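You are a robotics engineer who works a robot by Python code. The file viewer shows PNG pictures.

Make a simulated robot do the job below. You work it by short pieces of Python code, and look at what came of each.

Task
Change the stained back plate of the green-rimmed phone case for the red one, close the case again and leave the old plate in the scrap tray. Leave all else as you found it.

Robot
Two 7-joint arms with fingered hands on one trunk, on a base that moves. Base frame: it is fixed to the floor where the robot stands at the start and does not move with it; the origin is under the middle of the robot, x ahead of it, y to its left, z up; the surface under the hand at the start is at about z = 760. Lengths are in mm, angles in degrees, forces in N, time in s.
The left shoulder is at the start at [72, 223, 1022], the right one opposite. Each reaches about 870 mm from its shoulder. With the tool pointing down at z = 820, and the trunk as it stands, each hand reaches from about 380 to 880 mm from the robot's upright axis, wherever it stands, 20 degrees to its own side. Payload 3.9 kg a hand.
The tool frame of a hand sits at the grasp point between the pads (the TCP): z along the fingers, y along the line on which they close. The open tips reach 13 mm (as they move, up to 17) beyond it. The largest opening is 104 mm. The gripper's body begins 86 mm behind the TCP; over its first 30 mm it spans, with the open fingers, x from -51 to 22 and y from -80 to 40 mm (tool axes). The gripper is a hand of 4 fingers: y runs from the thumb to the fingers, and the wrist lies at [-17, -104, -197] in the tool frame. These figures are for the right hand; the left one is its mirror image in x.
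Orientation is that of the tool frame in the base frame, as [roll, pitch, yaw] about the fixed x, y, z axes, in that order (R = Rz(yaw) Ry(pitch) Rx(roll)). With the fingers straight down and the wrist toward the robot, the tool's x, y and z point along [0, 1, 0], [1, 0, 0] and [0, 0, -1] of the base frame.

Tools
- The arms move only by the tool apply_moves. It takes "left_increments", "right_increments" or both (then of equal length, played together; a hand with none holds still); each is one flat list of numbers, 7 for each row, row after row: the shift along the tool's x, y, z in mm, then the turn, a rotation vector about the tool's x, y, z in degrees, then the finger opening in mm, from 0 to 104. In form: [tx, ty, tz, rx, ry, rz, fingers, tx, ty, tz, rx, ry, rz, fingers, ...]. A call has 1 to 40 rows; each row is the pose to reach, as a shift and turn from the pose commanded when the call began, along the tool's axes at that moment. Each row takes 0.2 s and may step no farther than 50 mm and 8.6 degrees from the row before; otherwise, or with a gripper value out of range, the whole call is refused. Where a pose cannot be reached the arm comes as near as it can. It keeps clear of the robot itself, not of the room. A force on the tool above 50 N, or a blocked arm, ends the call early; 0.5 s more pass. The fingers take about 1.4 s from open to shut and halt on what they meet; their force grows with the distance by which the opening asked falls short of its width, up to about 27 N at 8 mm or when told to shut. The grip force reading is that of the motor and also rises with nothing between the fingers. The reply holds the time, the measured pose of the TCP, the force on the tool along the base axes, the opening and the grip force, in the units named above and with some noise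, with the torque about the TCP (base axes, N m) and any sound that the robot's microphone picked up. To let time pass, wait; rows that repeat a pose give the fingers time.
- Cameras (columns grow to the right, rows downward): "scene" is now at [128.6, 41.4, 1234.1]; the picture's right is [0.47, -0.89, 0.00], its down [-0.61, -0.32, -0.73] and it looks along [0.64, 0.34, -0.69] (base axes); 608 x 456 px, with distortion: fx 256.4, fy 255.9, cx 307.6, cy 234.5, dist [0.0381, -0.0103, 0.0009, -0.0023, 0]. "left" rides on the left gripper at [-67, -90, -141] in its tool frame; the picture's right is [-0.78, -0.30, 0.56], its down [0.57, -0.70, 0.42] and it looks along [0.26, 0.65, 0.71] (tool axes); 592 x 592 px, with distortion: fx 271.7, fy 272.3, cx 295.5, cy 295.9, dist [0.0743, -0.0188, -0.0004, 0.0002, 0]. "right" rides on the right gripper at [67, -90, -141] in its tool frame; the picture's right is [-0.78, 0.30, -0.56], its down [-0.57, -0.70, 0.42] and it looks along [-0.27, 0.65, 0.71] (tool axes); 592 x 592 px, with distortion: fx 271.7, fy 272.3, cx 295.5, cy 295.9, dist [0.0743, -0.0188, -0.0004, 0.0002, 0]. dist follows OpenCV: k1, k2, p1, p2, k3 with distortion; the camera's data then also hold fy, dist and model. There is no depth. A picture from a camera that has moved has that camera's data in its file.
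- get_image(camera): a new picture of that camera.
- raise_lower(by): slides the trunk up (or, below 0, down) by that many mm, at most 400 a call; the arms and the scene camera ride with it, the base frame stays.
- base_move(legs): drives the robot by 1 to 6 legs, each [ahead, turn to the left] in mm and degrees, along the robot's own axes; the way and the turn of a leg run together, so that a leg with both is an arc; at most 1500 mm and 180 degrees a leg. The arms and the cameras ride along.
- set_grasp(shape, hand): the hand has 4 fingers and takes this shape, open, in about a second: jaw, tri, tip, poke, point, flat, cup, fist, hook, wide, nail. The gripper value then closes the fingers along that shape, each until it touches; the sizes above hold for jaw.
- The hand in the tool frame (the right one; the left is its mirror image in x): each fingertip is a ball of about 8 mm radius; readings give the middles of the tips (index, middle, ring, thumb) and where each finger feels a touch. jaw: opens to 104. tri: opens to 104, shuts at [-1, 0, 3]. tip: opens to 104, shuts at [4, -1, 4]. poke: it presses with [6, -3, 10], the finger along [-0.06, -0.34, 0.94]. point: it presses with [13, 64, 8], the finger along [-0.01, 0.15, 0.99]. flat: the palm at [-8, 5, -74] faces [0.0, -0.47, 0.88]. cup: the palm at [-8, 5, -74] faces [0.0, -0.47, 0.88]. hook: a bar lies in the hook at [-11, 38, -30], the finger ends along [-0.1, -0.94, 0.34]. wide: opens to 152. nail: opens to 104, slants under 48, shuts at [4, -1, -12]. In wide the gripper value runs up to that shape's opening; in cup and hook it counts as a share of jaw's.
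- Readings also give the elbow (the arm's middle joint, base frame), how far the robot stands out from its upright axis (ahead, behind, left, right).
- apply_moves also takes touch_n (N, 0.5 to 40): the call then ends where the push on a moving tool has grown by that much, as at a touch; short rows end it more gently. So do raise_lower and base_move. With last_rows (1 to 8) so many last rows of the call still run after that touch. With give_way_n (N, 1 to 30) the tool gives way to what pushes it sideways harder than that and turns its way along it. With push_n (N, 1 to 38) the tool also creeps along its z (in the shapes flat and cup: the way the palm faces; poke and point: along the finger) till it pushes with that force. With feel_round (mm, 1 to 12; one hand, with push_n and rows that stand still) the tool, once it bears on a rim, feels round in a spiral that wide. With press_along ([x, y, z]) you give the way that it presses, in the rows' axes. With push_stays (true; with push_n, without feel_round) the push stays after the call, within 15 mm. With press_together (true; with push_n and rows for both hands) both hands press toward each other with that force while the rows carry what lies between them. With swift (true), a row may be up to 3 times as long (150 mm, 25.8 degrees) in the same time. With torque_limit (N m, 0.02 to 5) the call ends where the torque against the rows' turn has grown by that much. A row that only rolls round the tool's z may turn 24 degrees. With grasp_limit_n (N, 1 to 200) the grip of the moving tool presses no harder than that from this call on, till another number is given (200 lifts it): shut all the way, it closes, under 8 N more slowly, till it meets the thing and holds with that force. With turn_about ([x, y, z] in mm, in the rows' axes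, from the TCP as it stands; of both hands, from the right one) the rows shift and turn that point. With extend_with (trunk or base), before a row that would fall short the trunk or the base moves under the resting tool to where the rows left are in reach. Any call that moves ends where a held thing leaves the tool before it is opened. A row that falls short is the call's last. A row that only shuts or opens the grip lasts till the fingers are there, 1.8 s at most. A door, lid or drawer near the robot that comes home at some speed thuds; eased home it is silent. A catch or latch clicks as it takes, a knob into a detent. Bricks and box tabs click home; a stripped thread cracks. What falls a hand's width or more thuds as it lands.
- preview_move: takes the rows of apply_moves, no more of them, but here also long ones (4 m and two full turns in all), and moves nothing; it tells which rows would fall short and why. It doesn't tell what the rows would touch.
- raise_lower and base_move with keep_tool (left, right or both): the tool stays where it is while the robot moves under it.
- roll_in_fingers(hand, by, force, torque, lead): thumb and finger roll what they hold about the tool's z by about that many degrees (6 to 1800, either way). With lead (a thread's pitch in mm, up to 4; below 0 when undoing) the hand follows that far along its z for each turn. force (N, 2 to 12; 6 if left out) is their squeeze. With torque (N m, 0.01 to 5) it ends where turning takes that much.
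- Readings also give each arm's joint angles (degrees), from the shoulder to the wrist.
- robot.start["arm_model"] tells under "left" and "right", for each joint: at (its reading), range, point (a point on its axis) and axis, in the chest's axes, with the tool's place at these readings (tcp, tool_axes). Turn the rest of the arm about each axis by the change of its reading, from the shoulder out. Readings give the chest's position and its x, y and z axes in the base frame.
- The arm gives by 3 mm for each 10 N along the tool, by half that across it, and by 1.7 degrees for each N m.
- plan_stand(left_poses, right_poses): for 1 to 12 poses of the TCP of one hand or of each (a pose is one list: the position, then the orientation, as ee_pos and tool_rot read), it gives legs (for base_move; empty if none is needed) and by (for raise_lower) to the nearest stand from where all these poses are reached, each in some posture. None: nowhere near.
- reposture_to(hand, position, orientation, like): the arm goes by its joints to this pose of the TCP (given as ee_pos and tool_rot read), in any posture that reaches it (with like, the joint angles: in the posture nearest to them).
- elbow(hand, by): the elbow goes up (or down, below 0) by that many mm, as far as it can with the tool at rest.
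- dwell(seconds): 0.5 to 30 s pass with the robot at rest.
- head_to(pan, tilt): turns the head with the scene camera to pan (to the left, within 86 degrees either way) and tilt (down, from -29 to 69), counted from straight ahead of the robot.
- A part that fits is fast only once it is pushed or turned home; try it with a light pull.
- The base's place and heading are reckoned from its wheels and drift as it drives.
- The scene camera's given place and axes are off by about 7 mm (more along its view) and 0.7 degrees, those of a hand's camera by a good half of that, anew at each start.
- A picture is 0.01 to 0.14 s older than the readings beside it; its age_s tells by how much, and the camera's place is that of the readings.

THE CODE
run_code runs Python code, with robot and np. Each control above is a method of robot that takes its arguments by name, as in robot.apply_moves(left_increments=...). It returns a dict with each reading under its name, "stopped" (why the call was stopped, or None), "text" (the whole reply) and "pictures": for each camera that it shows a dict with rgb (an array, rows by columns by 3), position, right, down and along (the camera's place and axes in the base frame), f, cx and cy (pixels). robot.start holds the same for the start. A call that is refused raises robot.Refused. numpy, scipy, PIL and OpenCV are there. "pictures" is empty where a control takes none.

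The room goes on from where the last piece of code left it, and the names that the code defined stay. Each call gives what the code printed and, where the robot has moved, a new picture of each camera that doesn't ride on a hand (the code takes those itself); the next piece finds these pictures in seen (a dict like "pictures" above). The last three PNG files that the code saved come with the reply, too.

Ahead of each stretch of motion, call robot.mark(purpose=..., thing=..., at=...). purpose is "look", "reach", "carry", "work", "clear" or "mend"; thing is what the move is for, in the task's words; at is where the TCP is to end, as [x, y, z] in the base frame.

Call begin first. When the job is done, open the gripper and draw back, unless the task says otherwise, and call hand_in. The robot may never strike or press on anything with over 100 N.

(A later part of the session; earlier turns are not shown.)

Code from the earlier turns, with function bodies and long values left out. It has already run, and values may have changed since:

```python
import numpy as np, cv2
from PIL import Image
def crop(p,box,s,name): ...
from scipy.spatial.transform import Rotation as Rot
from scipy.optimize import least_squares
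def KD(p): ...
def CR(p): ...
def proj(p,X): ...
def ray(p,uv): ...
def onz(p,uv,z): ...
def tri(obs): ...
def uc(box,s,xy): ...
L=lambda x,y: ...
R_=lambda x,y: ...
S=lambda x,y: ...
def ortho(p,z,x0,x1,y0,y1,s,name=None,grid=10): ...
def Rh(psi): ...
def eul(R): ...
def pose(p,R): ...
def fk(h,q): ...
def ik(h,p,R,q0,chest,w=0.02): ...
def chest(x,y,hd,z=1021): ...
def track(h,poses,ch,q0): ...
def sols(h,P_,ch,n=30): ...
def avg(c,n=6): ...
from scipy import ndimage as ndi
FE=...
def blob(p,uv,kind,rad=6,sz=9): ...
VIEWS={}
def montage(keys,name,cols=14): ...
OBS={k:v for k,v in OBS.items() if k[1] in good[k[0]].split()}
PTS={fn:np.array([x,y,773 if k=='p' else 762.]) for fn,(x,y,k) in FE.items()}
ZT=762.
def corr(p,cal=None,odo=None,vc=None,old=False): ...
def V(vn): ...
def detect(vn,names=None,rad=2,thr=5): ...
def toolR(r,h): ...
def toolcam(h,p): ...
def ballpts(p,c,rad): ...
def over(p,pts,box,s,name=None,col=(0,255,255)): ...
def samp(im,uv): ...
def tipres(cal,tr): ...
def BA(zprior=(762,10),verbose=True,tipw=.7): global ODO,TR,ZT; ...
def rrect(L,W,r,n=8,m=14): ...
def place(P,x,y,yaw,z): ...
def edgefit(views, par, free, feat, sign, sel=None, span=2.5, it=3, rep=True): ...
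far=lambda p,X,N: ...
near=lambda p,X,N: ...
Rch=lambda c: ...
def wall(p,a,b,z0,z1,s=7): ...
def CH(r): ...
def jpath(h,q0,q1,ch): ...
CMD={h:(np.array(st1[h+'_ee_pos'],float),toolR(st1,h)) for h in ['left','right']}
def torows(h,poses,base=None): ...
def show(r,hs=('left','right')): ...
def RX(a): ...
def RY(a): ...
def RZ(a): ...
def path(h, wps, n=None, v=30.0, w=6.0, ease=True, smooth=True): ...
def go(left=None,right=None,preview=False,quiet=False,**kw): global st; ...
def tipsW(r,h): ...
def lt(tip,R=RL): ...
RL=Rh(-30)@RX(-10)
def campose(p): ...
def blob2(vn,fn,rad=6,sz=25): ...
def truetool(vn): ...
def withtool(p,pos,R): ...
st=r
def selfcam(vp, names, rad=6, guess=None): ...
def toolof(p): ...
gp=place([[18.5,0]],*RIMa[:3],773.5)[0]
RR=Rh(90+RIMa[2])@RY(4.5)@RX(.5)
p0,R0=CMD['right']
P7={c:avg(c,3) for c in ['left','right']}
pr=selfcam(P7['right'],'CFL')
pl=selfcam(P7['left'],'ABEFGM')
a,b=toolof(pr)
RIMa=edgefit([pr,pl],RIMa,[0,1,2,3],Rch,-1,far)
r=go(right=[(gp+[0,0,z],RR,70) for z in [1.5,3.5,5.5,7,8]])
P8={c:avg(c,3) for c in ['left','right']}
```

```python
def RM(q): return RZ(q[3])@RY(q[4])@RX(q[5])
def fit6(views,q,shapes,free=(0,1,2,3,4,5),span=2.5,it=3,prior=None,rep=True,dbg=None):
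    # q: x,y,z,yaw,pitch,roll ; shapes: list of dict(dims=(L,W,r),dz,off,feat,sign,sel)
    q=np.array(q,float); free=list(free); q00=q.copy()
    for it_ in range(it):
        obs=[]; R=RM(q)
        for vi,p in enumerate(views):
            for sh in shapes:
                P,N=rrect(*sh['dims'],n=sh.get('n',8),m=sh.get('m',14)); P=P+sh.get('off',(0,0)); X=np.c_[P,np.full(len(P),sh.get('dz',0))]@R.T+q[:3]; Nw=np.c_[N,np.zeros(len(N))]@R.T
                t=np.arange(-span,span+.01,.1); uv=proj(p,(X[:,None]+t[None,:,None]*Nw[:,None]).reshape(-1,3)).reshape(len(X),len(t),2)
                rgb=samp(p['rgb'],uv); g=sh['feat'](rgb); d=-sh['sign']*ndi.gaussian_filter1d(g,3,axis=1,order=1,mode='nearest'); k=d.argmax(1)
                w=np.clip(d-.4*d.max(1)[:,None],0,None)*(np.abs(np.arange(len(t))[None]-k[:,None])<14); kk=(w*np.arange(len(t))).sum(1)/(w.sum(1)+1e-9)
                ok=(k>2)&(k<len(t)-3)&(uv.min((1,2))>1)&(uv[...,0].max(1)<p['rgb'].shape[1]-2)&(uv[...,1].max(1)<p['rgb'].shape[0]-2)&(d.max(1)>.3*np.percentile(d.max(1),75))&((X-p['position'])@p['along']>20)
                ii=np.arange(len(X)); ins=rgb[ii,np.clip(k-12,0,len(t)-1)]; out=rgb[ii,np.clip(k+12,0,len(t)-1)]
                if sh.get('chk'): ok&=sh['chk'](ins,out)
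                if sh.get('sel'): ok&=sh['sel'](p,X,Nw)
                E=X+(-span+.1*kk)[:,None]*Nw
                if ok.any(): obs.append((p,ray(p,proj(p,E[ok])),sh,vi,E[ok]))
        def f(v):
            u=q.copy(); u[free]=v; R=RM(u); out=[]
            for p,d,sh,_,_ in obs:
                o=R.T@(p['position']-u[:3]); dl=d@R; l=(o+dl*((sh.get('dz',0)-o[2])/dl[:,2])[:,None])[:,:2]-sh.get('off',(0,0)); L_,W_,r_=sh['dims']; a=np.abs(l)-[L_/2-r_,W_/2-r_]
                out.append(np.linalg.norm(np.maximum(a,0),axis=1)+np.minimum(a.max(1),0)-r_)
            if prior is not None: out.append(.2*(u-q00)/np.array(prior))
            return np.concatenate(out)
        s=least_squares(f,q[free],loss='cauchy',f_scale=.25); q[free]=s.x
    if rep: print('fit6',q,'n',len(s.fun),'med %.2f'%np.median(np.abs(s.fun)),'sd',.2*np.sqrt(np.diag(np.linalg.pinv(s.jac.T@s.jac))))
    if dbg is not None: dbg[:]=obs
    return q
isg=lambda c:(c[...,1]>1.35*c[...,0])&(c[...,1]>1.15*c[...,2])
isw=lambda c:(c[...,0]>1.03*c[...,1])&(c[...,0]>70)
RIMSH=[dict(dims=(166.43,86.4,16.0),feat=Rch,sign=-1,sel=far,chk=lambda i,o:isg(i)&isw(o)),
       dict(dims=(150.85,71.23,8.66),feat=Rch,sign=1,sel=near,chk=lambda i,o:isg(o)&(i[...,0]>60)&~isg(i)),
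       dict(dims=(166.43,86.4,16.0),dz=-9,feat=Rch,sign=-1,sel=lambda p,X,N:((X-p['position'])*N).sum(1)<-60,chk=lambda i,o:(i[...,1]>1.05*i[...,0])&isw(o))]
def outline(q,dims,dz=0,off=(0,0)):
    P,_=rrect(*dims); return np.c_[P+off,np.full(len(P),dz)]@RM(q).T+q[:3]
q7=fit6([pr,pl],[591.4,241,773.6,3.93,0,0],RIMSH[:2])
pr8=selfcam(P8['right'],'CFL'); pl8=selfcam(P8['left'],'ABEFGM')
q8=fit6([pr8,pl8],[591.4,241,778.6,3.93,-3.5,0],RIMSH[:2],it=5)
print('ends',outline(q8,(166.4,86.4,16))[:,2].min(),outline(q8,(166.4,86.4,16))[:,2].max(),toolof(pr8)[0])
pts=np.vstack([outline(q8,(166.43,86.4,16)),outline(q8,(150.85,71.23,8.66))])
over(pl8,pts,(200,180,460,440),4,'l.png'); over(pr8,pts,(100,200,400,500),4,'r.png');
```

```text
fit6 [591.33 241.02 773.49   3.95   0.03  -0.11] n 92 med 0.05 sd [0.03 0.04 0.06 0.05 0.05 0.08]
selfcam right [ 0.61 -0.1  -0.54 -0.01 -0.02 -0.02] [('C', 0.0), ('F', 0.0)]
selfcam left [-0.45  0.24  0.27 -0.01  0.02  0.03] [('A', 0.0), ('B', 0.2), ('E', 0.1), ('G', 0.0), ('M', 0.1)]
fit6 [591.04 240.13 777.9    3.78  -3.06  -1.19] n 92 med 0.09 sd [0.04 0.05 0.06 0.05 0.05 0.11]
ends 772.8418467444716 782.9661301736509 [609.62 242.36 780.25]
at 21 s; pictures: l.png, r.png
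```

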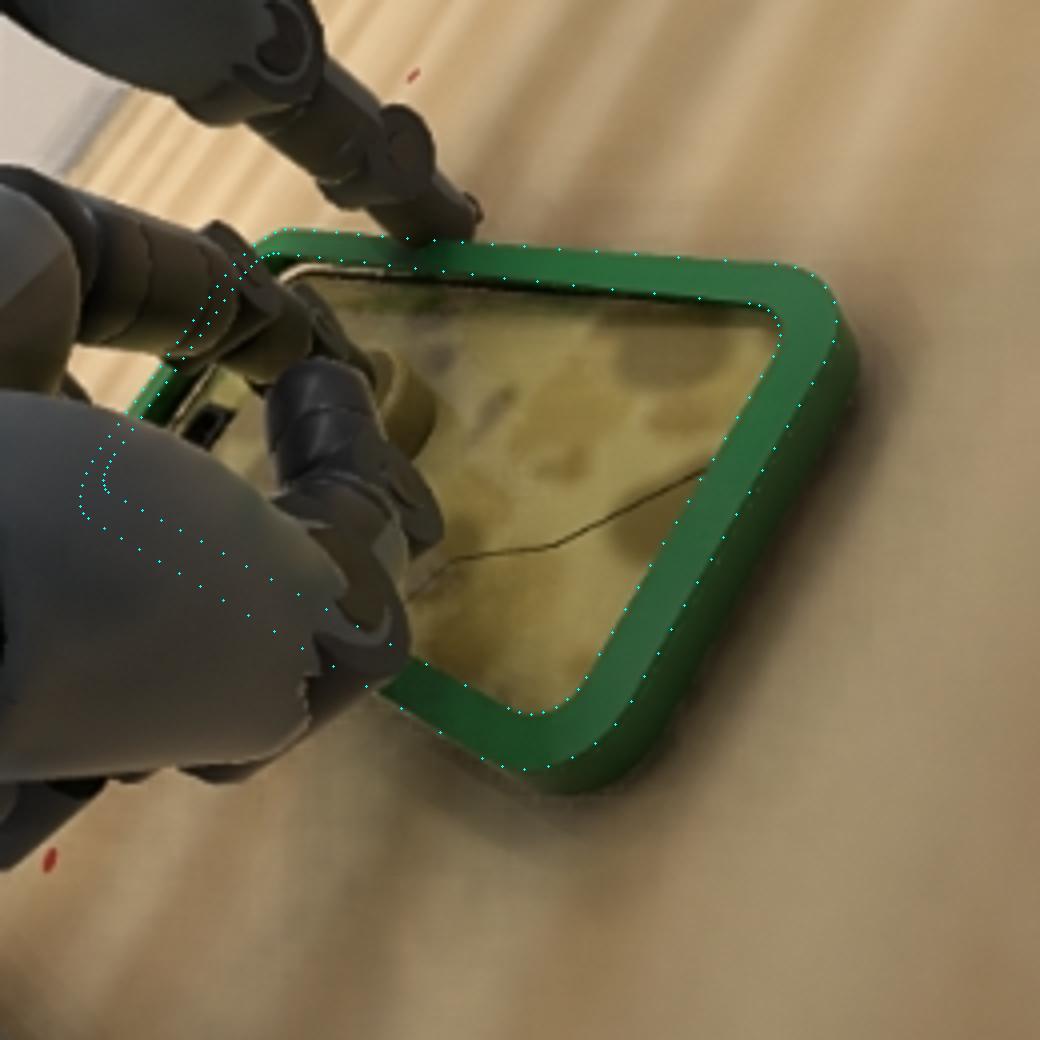

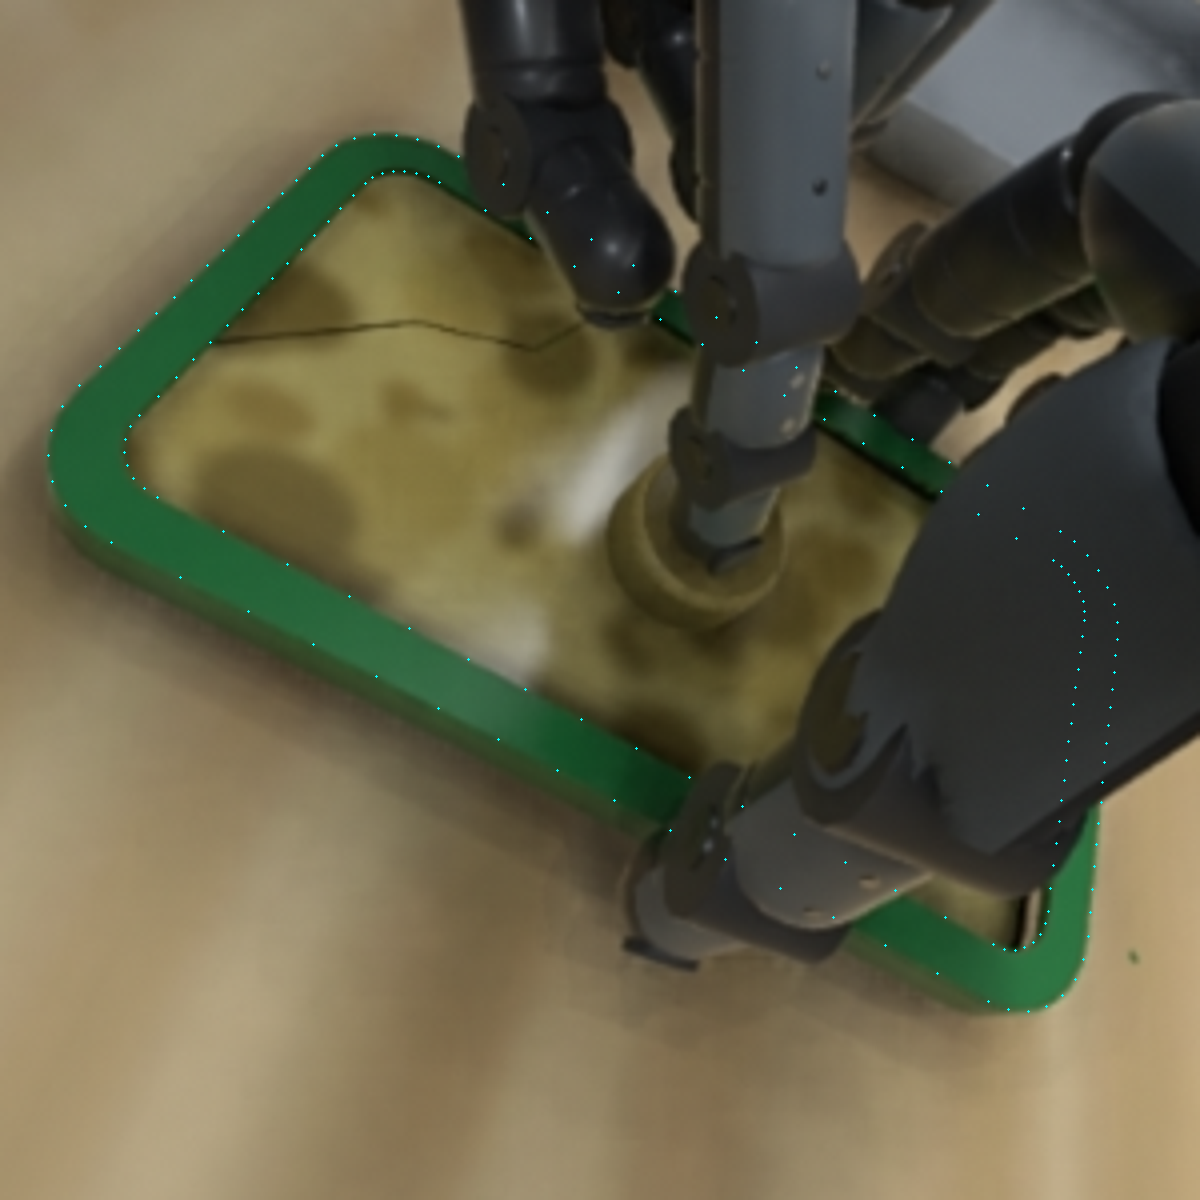

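```python
RR2=Rh(93.96)@RY(8.5)@RX(1.2)
robot.mark(purpose='work',thing='pull the green rim off the phone case',at=[float(v) for v in gp+[0,0,14]])
r=go(right=path('right',[(gp+[0,.4,14],RR2,70)],n=5)); show(r,['left'])
P9={c:avg(c,3) for c in ['left','right']}
crop(P9['left'],(200,180,460,440),4,'l.png');crop(P9['right'],(100,200,400,500),4,'r.png')
```

```text
t 23.6 stopped: None
right [611.5, 244.5, 786.8] [-178.8, -8.7, -176.0] F [0.1, 0.1, -0.8] T [-0.03, -0.02, 0.0] w 87.8 gf 27.6 
   tips [[11.6, 48.1, 6.2], [-11.2, 46.6, 4.2], [-34.4, 46.8, -0.1], [0.3, -49.5, 4.7]] 
   q [53.7, 40.5, -64.1, 102.9, 77.9, -54.2, -6.5] elb [567.1, -190.3, 1009.2]
  > left_touch: [[-13.7, 62.8, 4.3], -, -, -]
  > right_touch: [[10.2, 41.9, 5.5], [-11.3, 41.9, 4.1], [-33.5, 41.5, 0.4], [1.1, -45.1, 3.1]]
  > right joints allow a turn about the tool's z of: [170.0, -160.0]
  > chest position: [149.7, 26.8, 1122.0]
t 23.6 stopped: None
left [543.7, 280.6, 775.0] [167.8, 0.2, 60.0] F [2.8, -2.4, 14.4] T [-0.63, -0.65, -0.06] w 95.9 gf 0.1 
   tips [[-13.1, 62.4, -0.7], [11.1, -6.8, -56.1], [30.6, -10.8, -60.8], [-17.4, 30.1, -25.6]] 
   q [-9.4, 12.6, -16.1, 129.6, 34.3, -73.2, -27.7] elb [98.9, 305.5, 835.7]
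  > left_touch: [[-13.7, 62.8, 4.3], -, -, -]
  > right_touch: [[10.2, 41.9, 5.5], [-11.3, 41.9, 4.1], [-33.5, 41.5, 0.4], [1.1, -45.1, 3.1]]
  > right joints allow a turn about the tool's z of: [170.0, -160.0]
  > chest position: [149.7, 26.8, 1122.0]
at 24 s; pictures: scene, l.png, r.png
```

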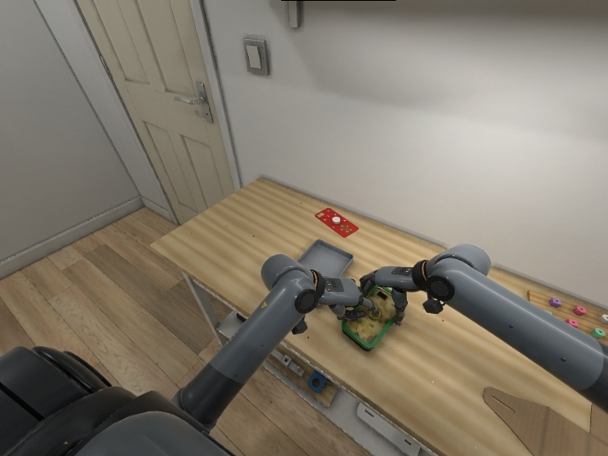

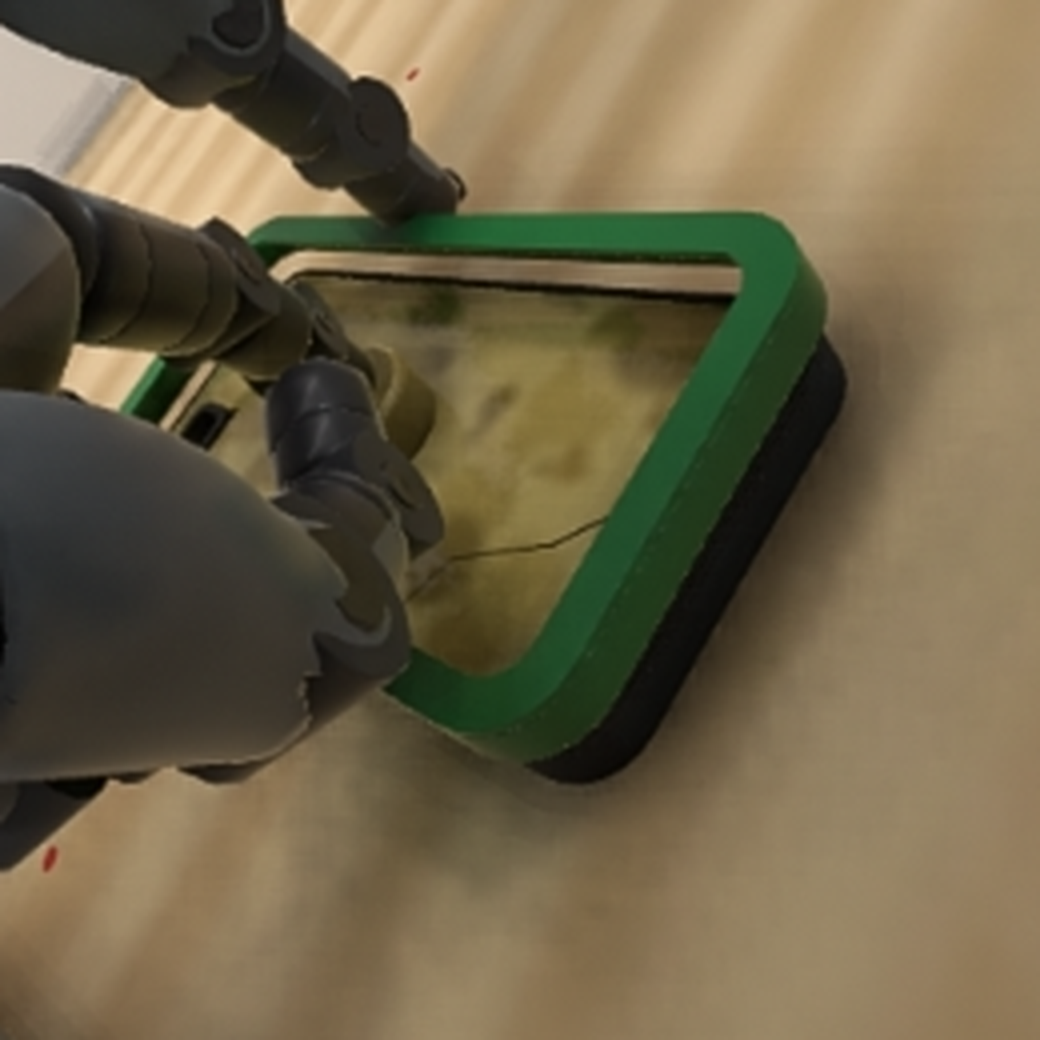

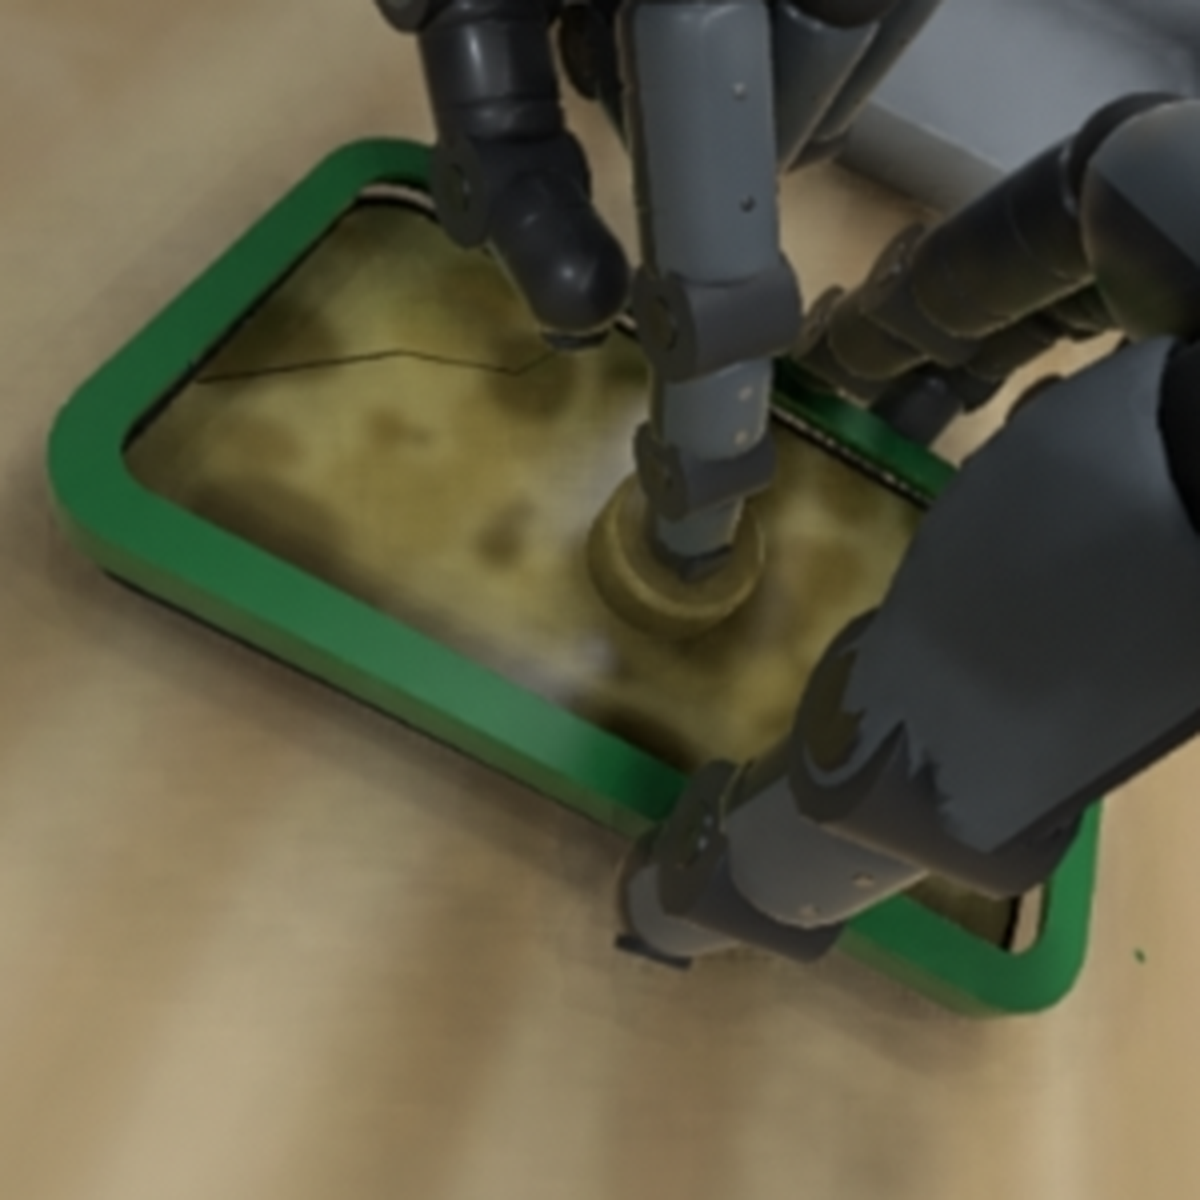

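```python
CMD['left']=(np.array([544.,280.5,770.5]),RL)
p0=CMD['left'][0]; RLh=Rh(-38)
lpth=path('left',[(p0+[2,-1,14],RL,104),(p0+[-3,2,34],RL,104),(np.array([520,305,842.]),Rh(-35)@RX(-5),104)],n=9)
lpth+=[lpth[-1]]*7
RR3=Rh(93.96)@RY(7.6)@RX(1.2)
park=np.array([675,90,820.])
rpth=[(CMD['right'][0],CMD['right'][1],70)]*7+path('right',[(CMD['right'][0]+[6,-8,22],RR3,70),(park,RR3,70)],n=9)
go(lpth,rpth,preview=True)
robot.mark(purpose='carry',thing='green rim, aside (the left finger draws back)',at=[float(v) for v in park])
r=go(lpth,rpth)
robot.mark(purpose='reach',thing='stained back plate',at=[591,241,785])
r=robot.set_grasp(shape='tri',hand='left'); st=r; show(r,['left'])
P10={c:avg(c,4) for c in ['left','right','scene']}
crop(P10['left'],(0,0,592,592),2,'l.png');crop(P10['right'],(0,0,592,592),2,'r.png');crop(P10['scene'],(290,230,470,380),6,'s.png')
```

```text
every row is in reach
left fingertips at the last pose, as now bent (base frame): [[561.0, 260.0, 843.0], [513.0, 323.0, 892.0], [522.0, 340.0, 897.0], [529.0, 276.0, 865.0]]
right fingertips at the last pose, as now bent (base frame): [[661.0, 138.0, 814.0], [683.0, 138.0, 813.0], [706.0, 140.0, 814.0], [678.0, 41.0, 817.0]]
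t 28.1 stopped: None
left [517.4, 306.0, 836.3] [175.2, -0.3, 55.2] F [-0.3, 0.9, -0.1] T [0.04, 0.02, -0.02] w 0.0 gf 0.0 
   tips [[-13.1, 63.0, 0.7], [11.1, -6.8, -56.1], [30.6, -10.8, -60.8], [-17.4, 30.1, -25.6]] 
   q [-2.1, 17.1, -10.2, 136.9, 41.1, -91.7, -23.1] elb [131.4, 345.7, 844.5]
right [675.3, 91.0, 818.7] [-178.7, -7.8, -175.9] F [0.2, -0.1, -0.7] T [0.0, -0.04, 0.01] w 87.1 gf 26.2 
   tips [[11.6, 48.1, 6.2], [-11.2, 46.6, 4.2], [-34.4, 46.8, -0.1], [-0.7, -50.0, 3.4]] 
   q [45.8, 64.2, -52.2, 111.0, 96.3, -58.1, -25.4] elb [544.3, -303.5, 1056.5]
  > right_touch: [[10.8, 42.0, 4.9], [-11.1, 42.4, 4.3], [-33.3, 41.4, 0.4], [0.2, -44.4, 1.3]]
  > left joints allow a turn about the tool's z of: [210.0, -90.0]
  > right joints allow a turn about the tool's z of: [170.0, -160.0]
  > chest position: [151.9, 27.9, 1121.0]
t 29.0 stopped: None
left [517.4, 306.0, 836.2] [175.2, -0.2, 55.2] F [0.5, 0.4, -0.5] T [0.0, 0.01, 0.03] w 95.8 gf 0.0 
   tips [[-12.7, 59.2, 2.6], [11.0, 56.0, 3.1], [30.3, -7.6, -55.5], [-1.4, -54.7, 2.9]] 
   q [-2.1, 17.1, -10.2, 136.9, 41.1, -91.7, -23.1] elb [131.4, 345.7, 844.5]
  > right_touch: [[11.4, 41.8, 5.3], [-10.9, 42.0, 3.8], [-34.4, 42.0, 0.5], [0.1, -43.6, 2.3]]
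  > chest position: [152.0, 27.9, 1121.0]
at 30 s; pictures: scene, l.png, r.png, s.png
```

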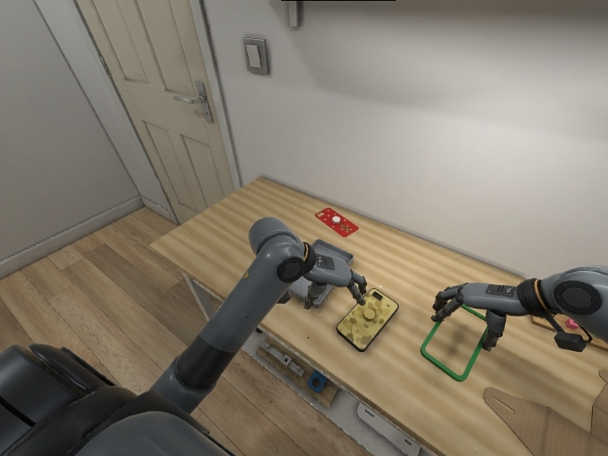

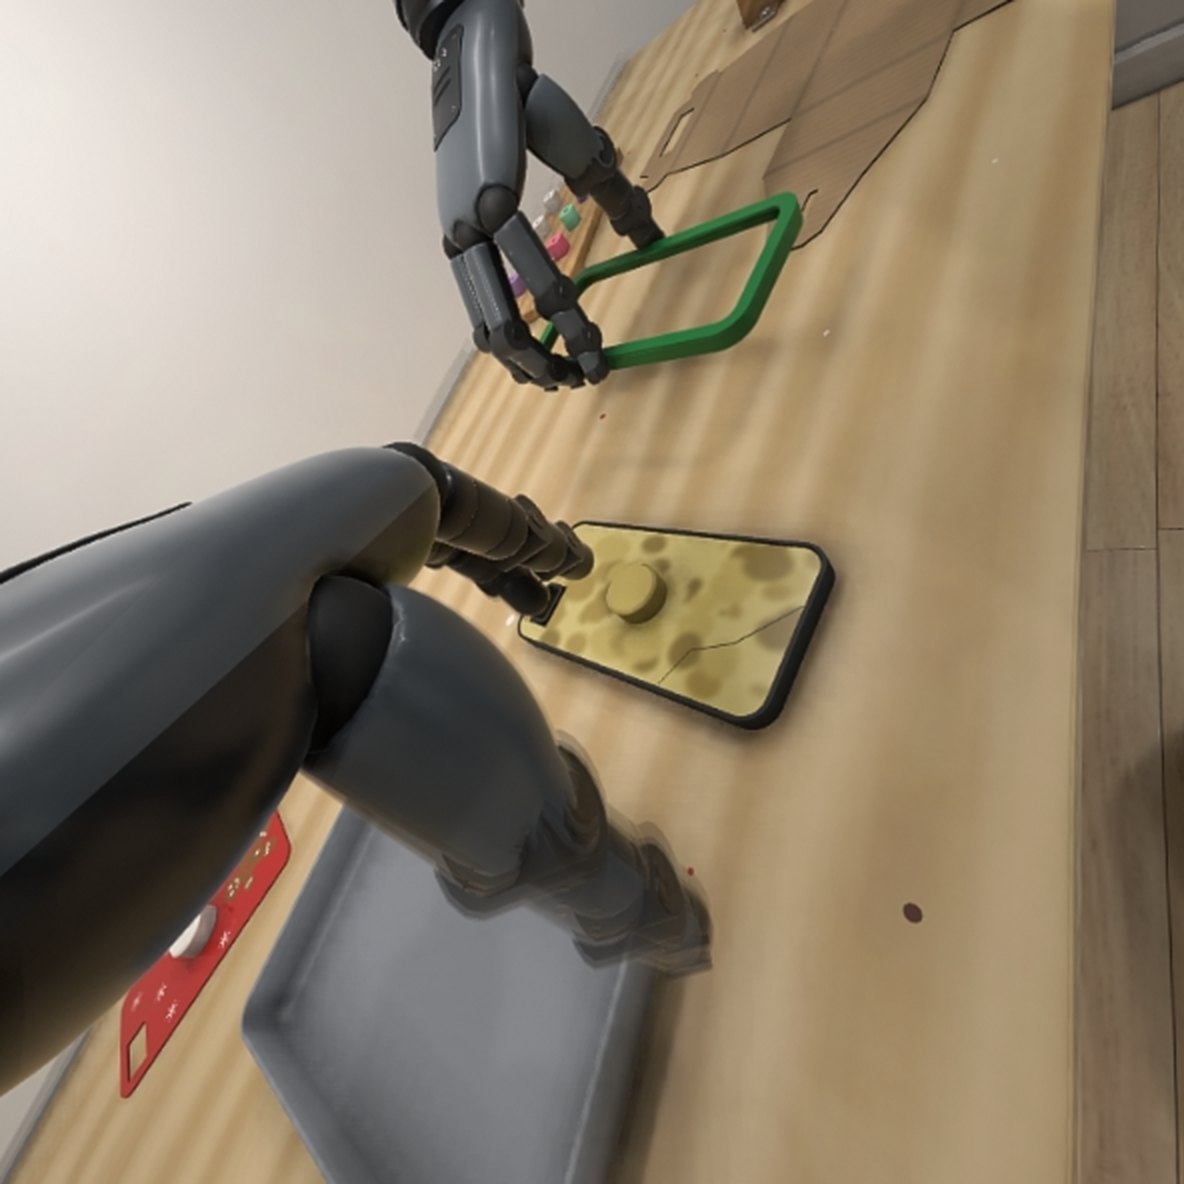

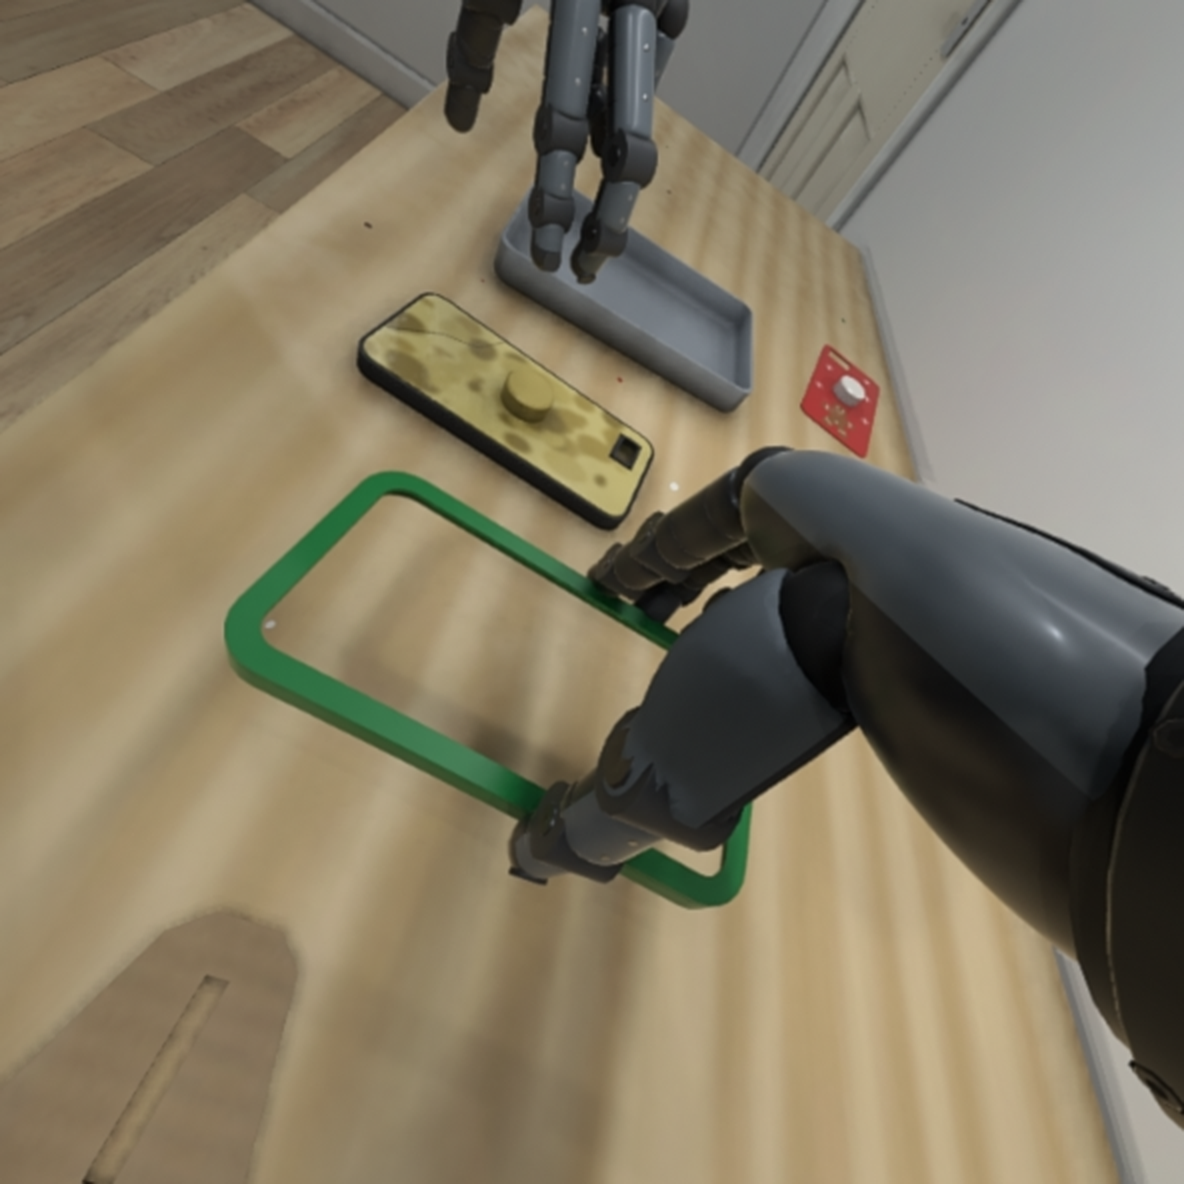

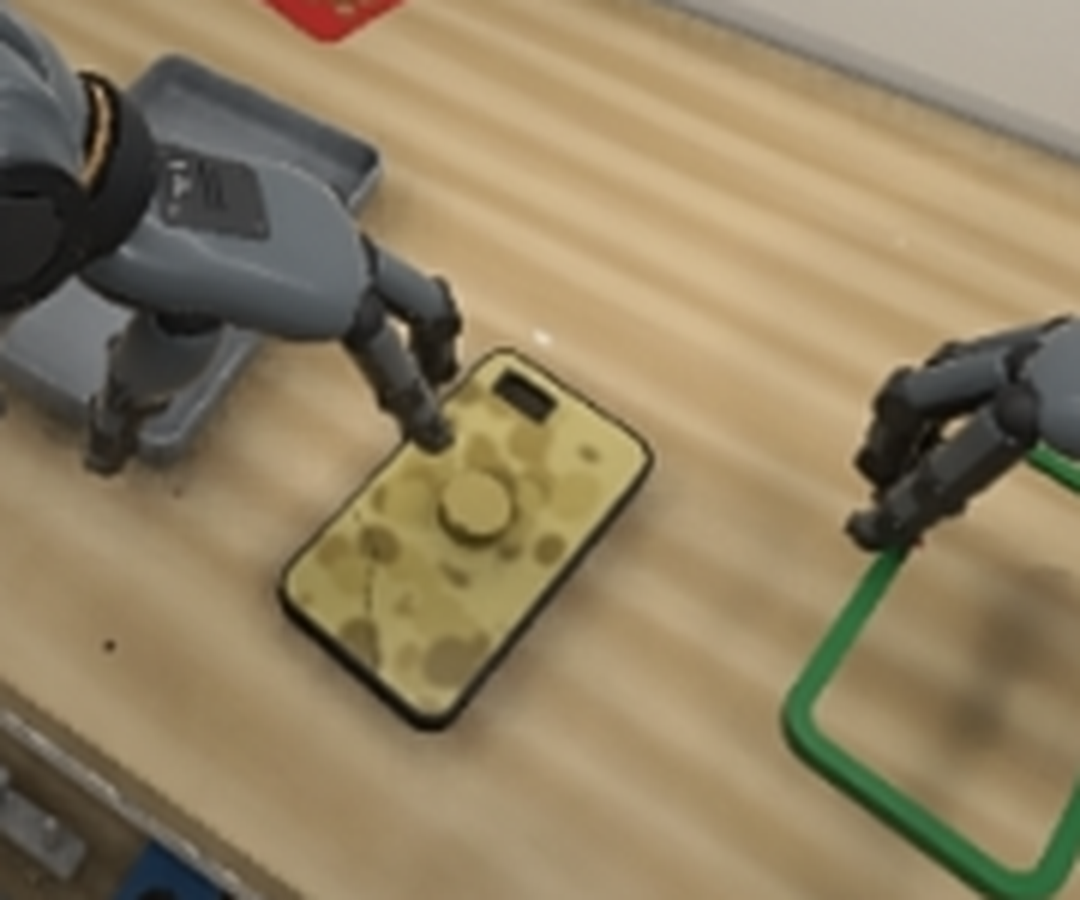

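```python
P10={c:avg(c,5) for c in ['left','right']}
VIEWS['10left']=P10['left']; VIEWS['10right']=P10['right']
new=[]
for fn in 'BDEFGM': new+=blob2('10left',fn,rad=4,sz=19 if fn in 'F' else 13)
for fn in ['S1','S4','S5']: new+=blob2('10left',fn,rad=3,sz=13)
for fn in 'ADEFGIJ': new+=blob2('10right',fn,rad=3,sz=13)
montage(new,'m.png')
for k in list(OBS):
    if k[1]=='T1' and k[0][0] not in '012': OBS.pop(k)
BA(verbose=False)
pl=V('10left'); pr=V('10right')
for p in (pl,pr): a,b=toolof(p); print(a,eul(b))
ims=[ortho(p,772,485,685,185,305,5,None,20) for p in [pl,pr]]
Image.fromarray(np.hstack(ims)).save('m2.png')
crop(pr,(170,135,340,275),7,'r.png')
```

```text
{'scene': array([ 0.62, -1.93, -2.02,  0.28,  0.26,  0.17]), 'left': array([-0.65, -1.06,  9.55, -0.17,  0.24,  0.27]), 'right': array([-2.21,  1.27, -3.59, -0.32, -0.08,  0.01])} 
odo [1.12 1.15 0.12] ZT 760.88 +- 0.78 TR [7.13 7.29 7.43 8.64]
{'A': array([612.68, 344.84, 760.89]), 'B': array([710.71, 124.34, 760.9 ]), 'S4': array([792.  , 590.29, 762.4 ]), 'T1': array([646.79, 229.28, 772.36])} [0.46 0.39 0.78]
[517.03 306.47 836.23] [175.05  -0.22  55.11]
[675.28  90.01 818.93] [-178.85   -7.88 -175.88]
at 33 s; pictures: m.png, m2.png, r.png
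```

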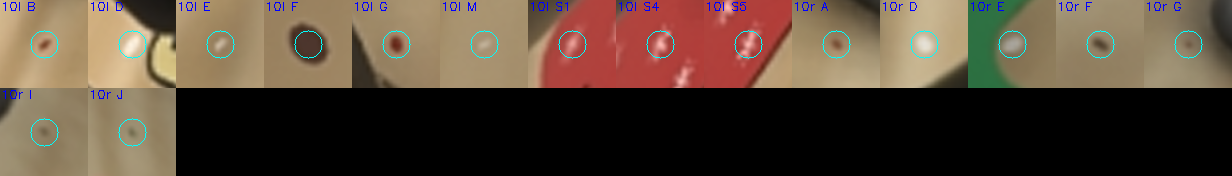

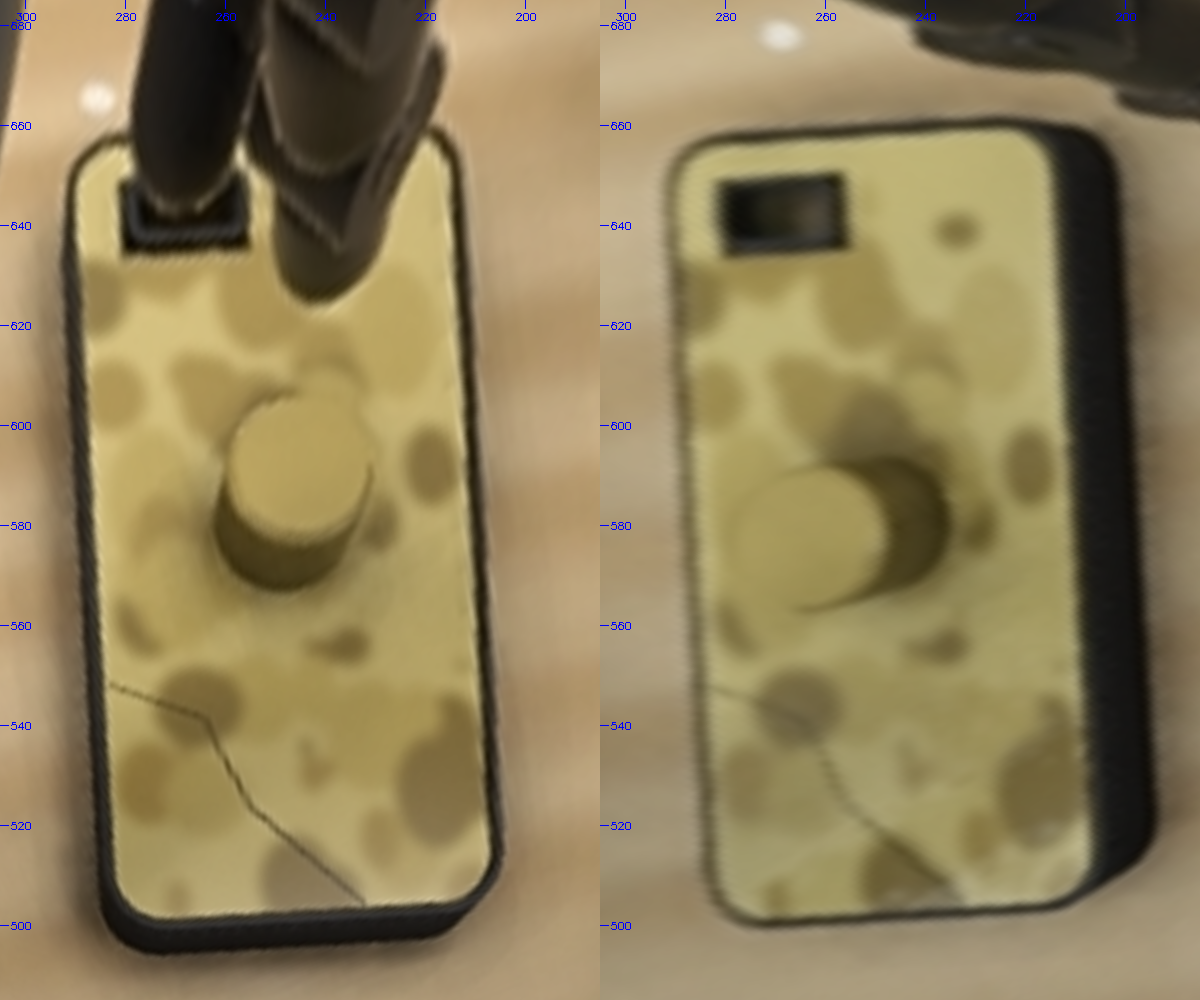

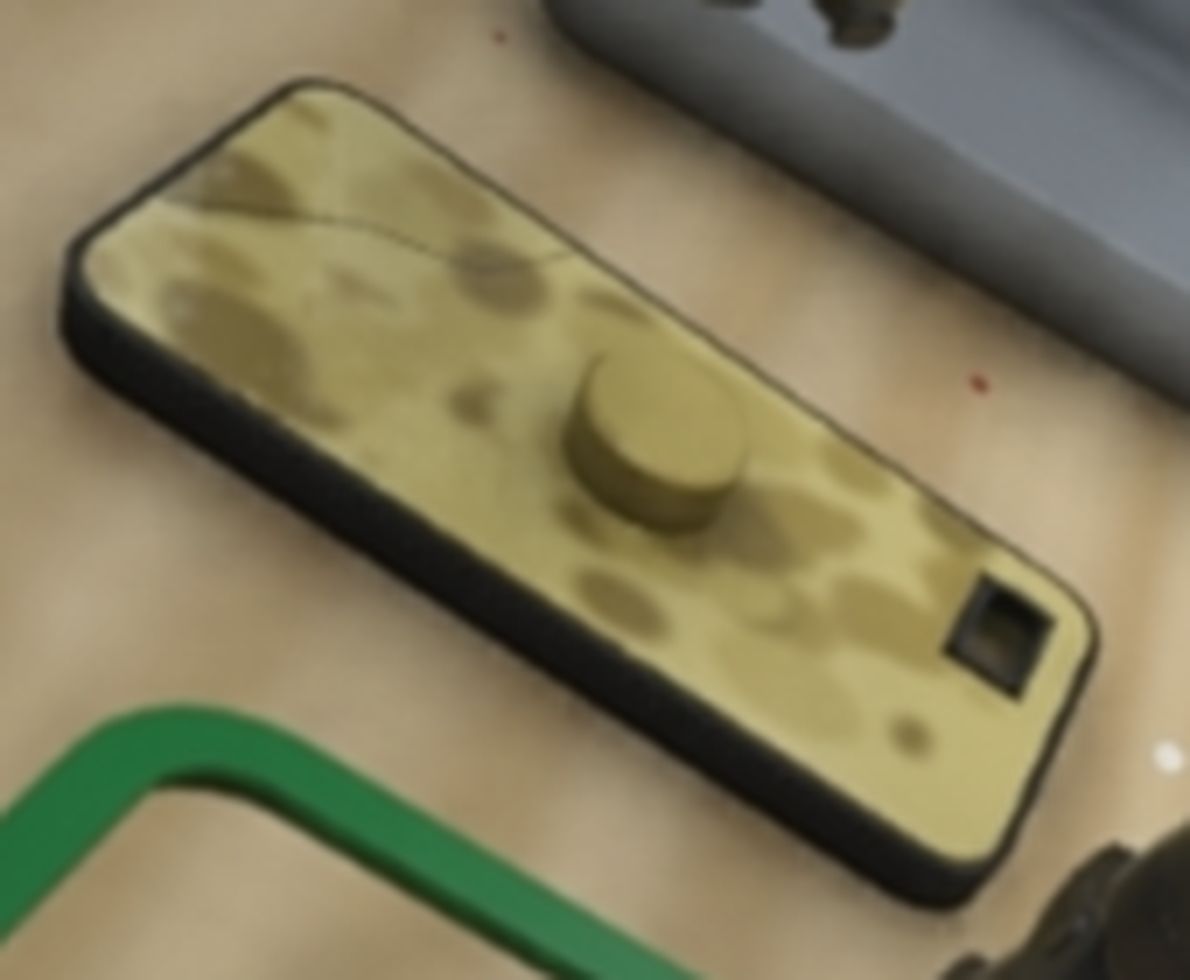

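```python
Gch=lambda c:c[...,1]
OLD=edgefit([pl,pr],[580,249,3.2,772.3,156,76,10],[0,1,2,3,4,5,6],Rch,1,span=1.5)
BASE=edgefit([pl,pr],[580,249,3.2,772.3,160,80,12],[0,1,2,4,5,6],Rch,-1,far,span=1.5)
BB=edgefit([pl,pr],[580,249,3.2,ZT,160,80,12],[0,1,2,3],Rch,-1,lambda p,X,N:((X-p['position'])*N).sum(1)<-30,span=2)
nearS=lambda p,X,N:((X-p['position'])*N).sum(1)<-60
KB=edgefit([pl,pr],[OLD[0],OLD[1],0,OLD[3],28,28,14],[0,1],Rch,-1,nearS)
KT=edgefit([pl,pr],[OLD[0],OLD[1],0,OLD[3]+10,28,28,14],[0,1,3],Rch,1,nearS)
RmG=lambda c:-c[...,1]
vr=[V(v) for v in ['1left','1right','3left','10right','10left']]
RED=edgefit(vr,[790,550,88.2,ZT+1.5,156,76,10],[0,1,2,3,4,5,6],RmG,1,far,span=3)
WT=edgefit(vr[:4],[RED[0],RED[1],0,RED[3]+10,28,28,14],[0,1,3],Gch,1,far,span=3)
ims=[ortho(p,RED[3],735,845,455,645,4,None,20) for p in [vr[0],vr[1],vr[3]]]
Image.fromarray(np.vstack(ims)).save('m2.png')
# tray corners (top edge) and wall
a=ortho(V('1left'),783,470,710,330,530,3,None,20); b=ortho(V('1scene'),783,470,710,330,530,3,None,20)
Image.fromarray(np.hstack([a,b])).save('m.png')
ortho(V('1left'),ZT,740,920,420,720,4,'l.png',20);
```

```text
fit [580.34 248.51   3.38 771.79 154.88  75.16  10.32] n 149 med 0.09
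fit [580.6  248.43   3.42 772.3  159.53  79.96  12.81] n 88 med 0.10
fit [580.55 247.99   3.46 761.45 160.    80.    12.  ] n 49 med 0.08
fit [580.57 249.06   0.   771.79  28.    28.    14.  ] n 51 med 0.06
fit [580.84 248.58   0.   782.55  28.    28.    14.  ] n 51 med 0.03
fit [789.87 550.46  87.11 762.44 153.62  74.42   9.83] n 191 med 0.26
fit [788.67 549.03   0.   774.65  28.    28.    14.  ] n 179 med 0.18
at 33 s; pictures: m2.png, m.png, l.png
```

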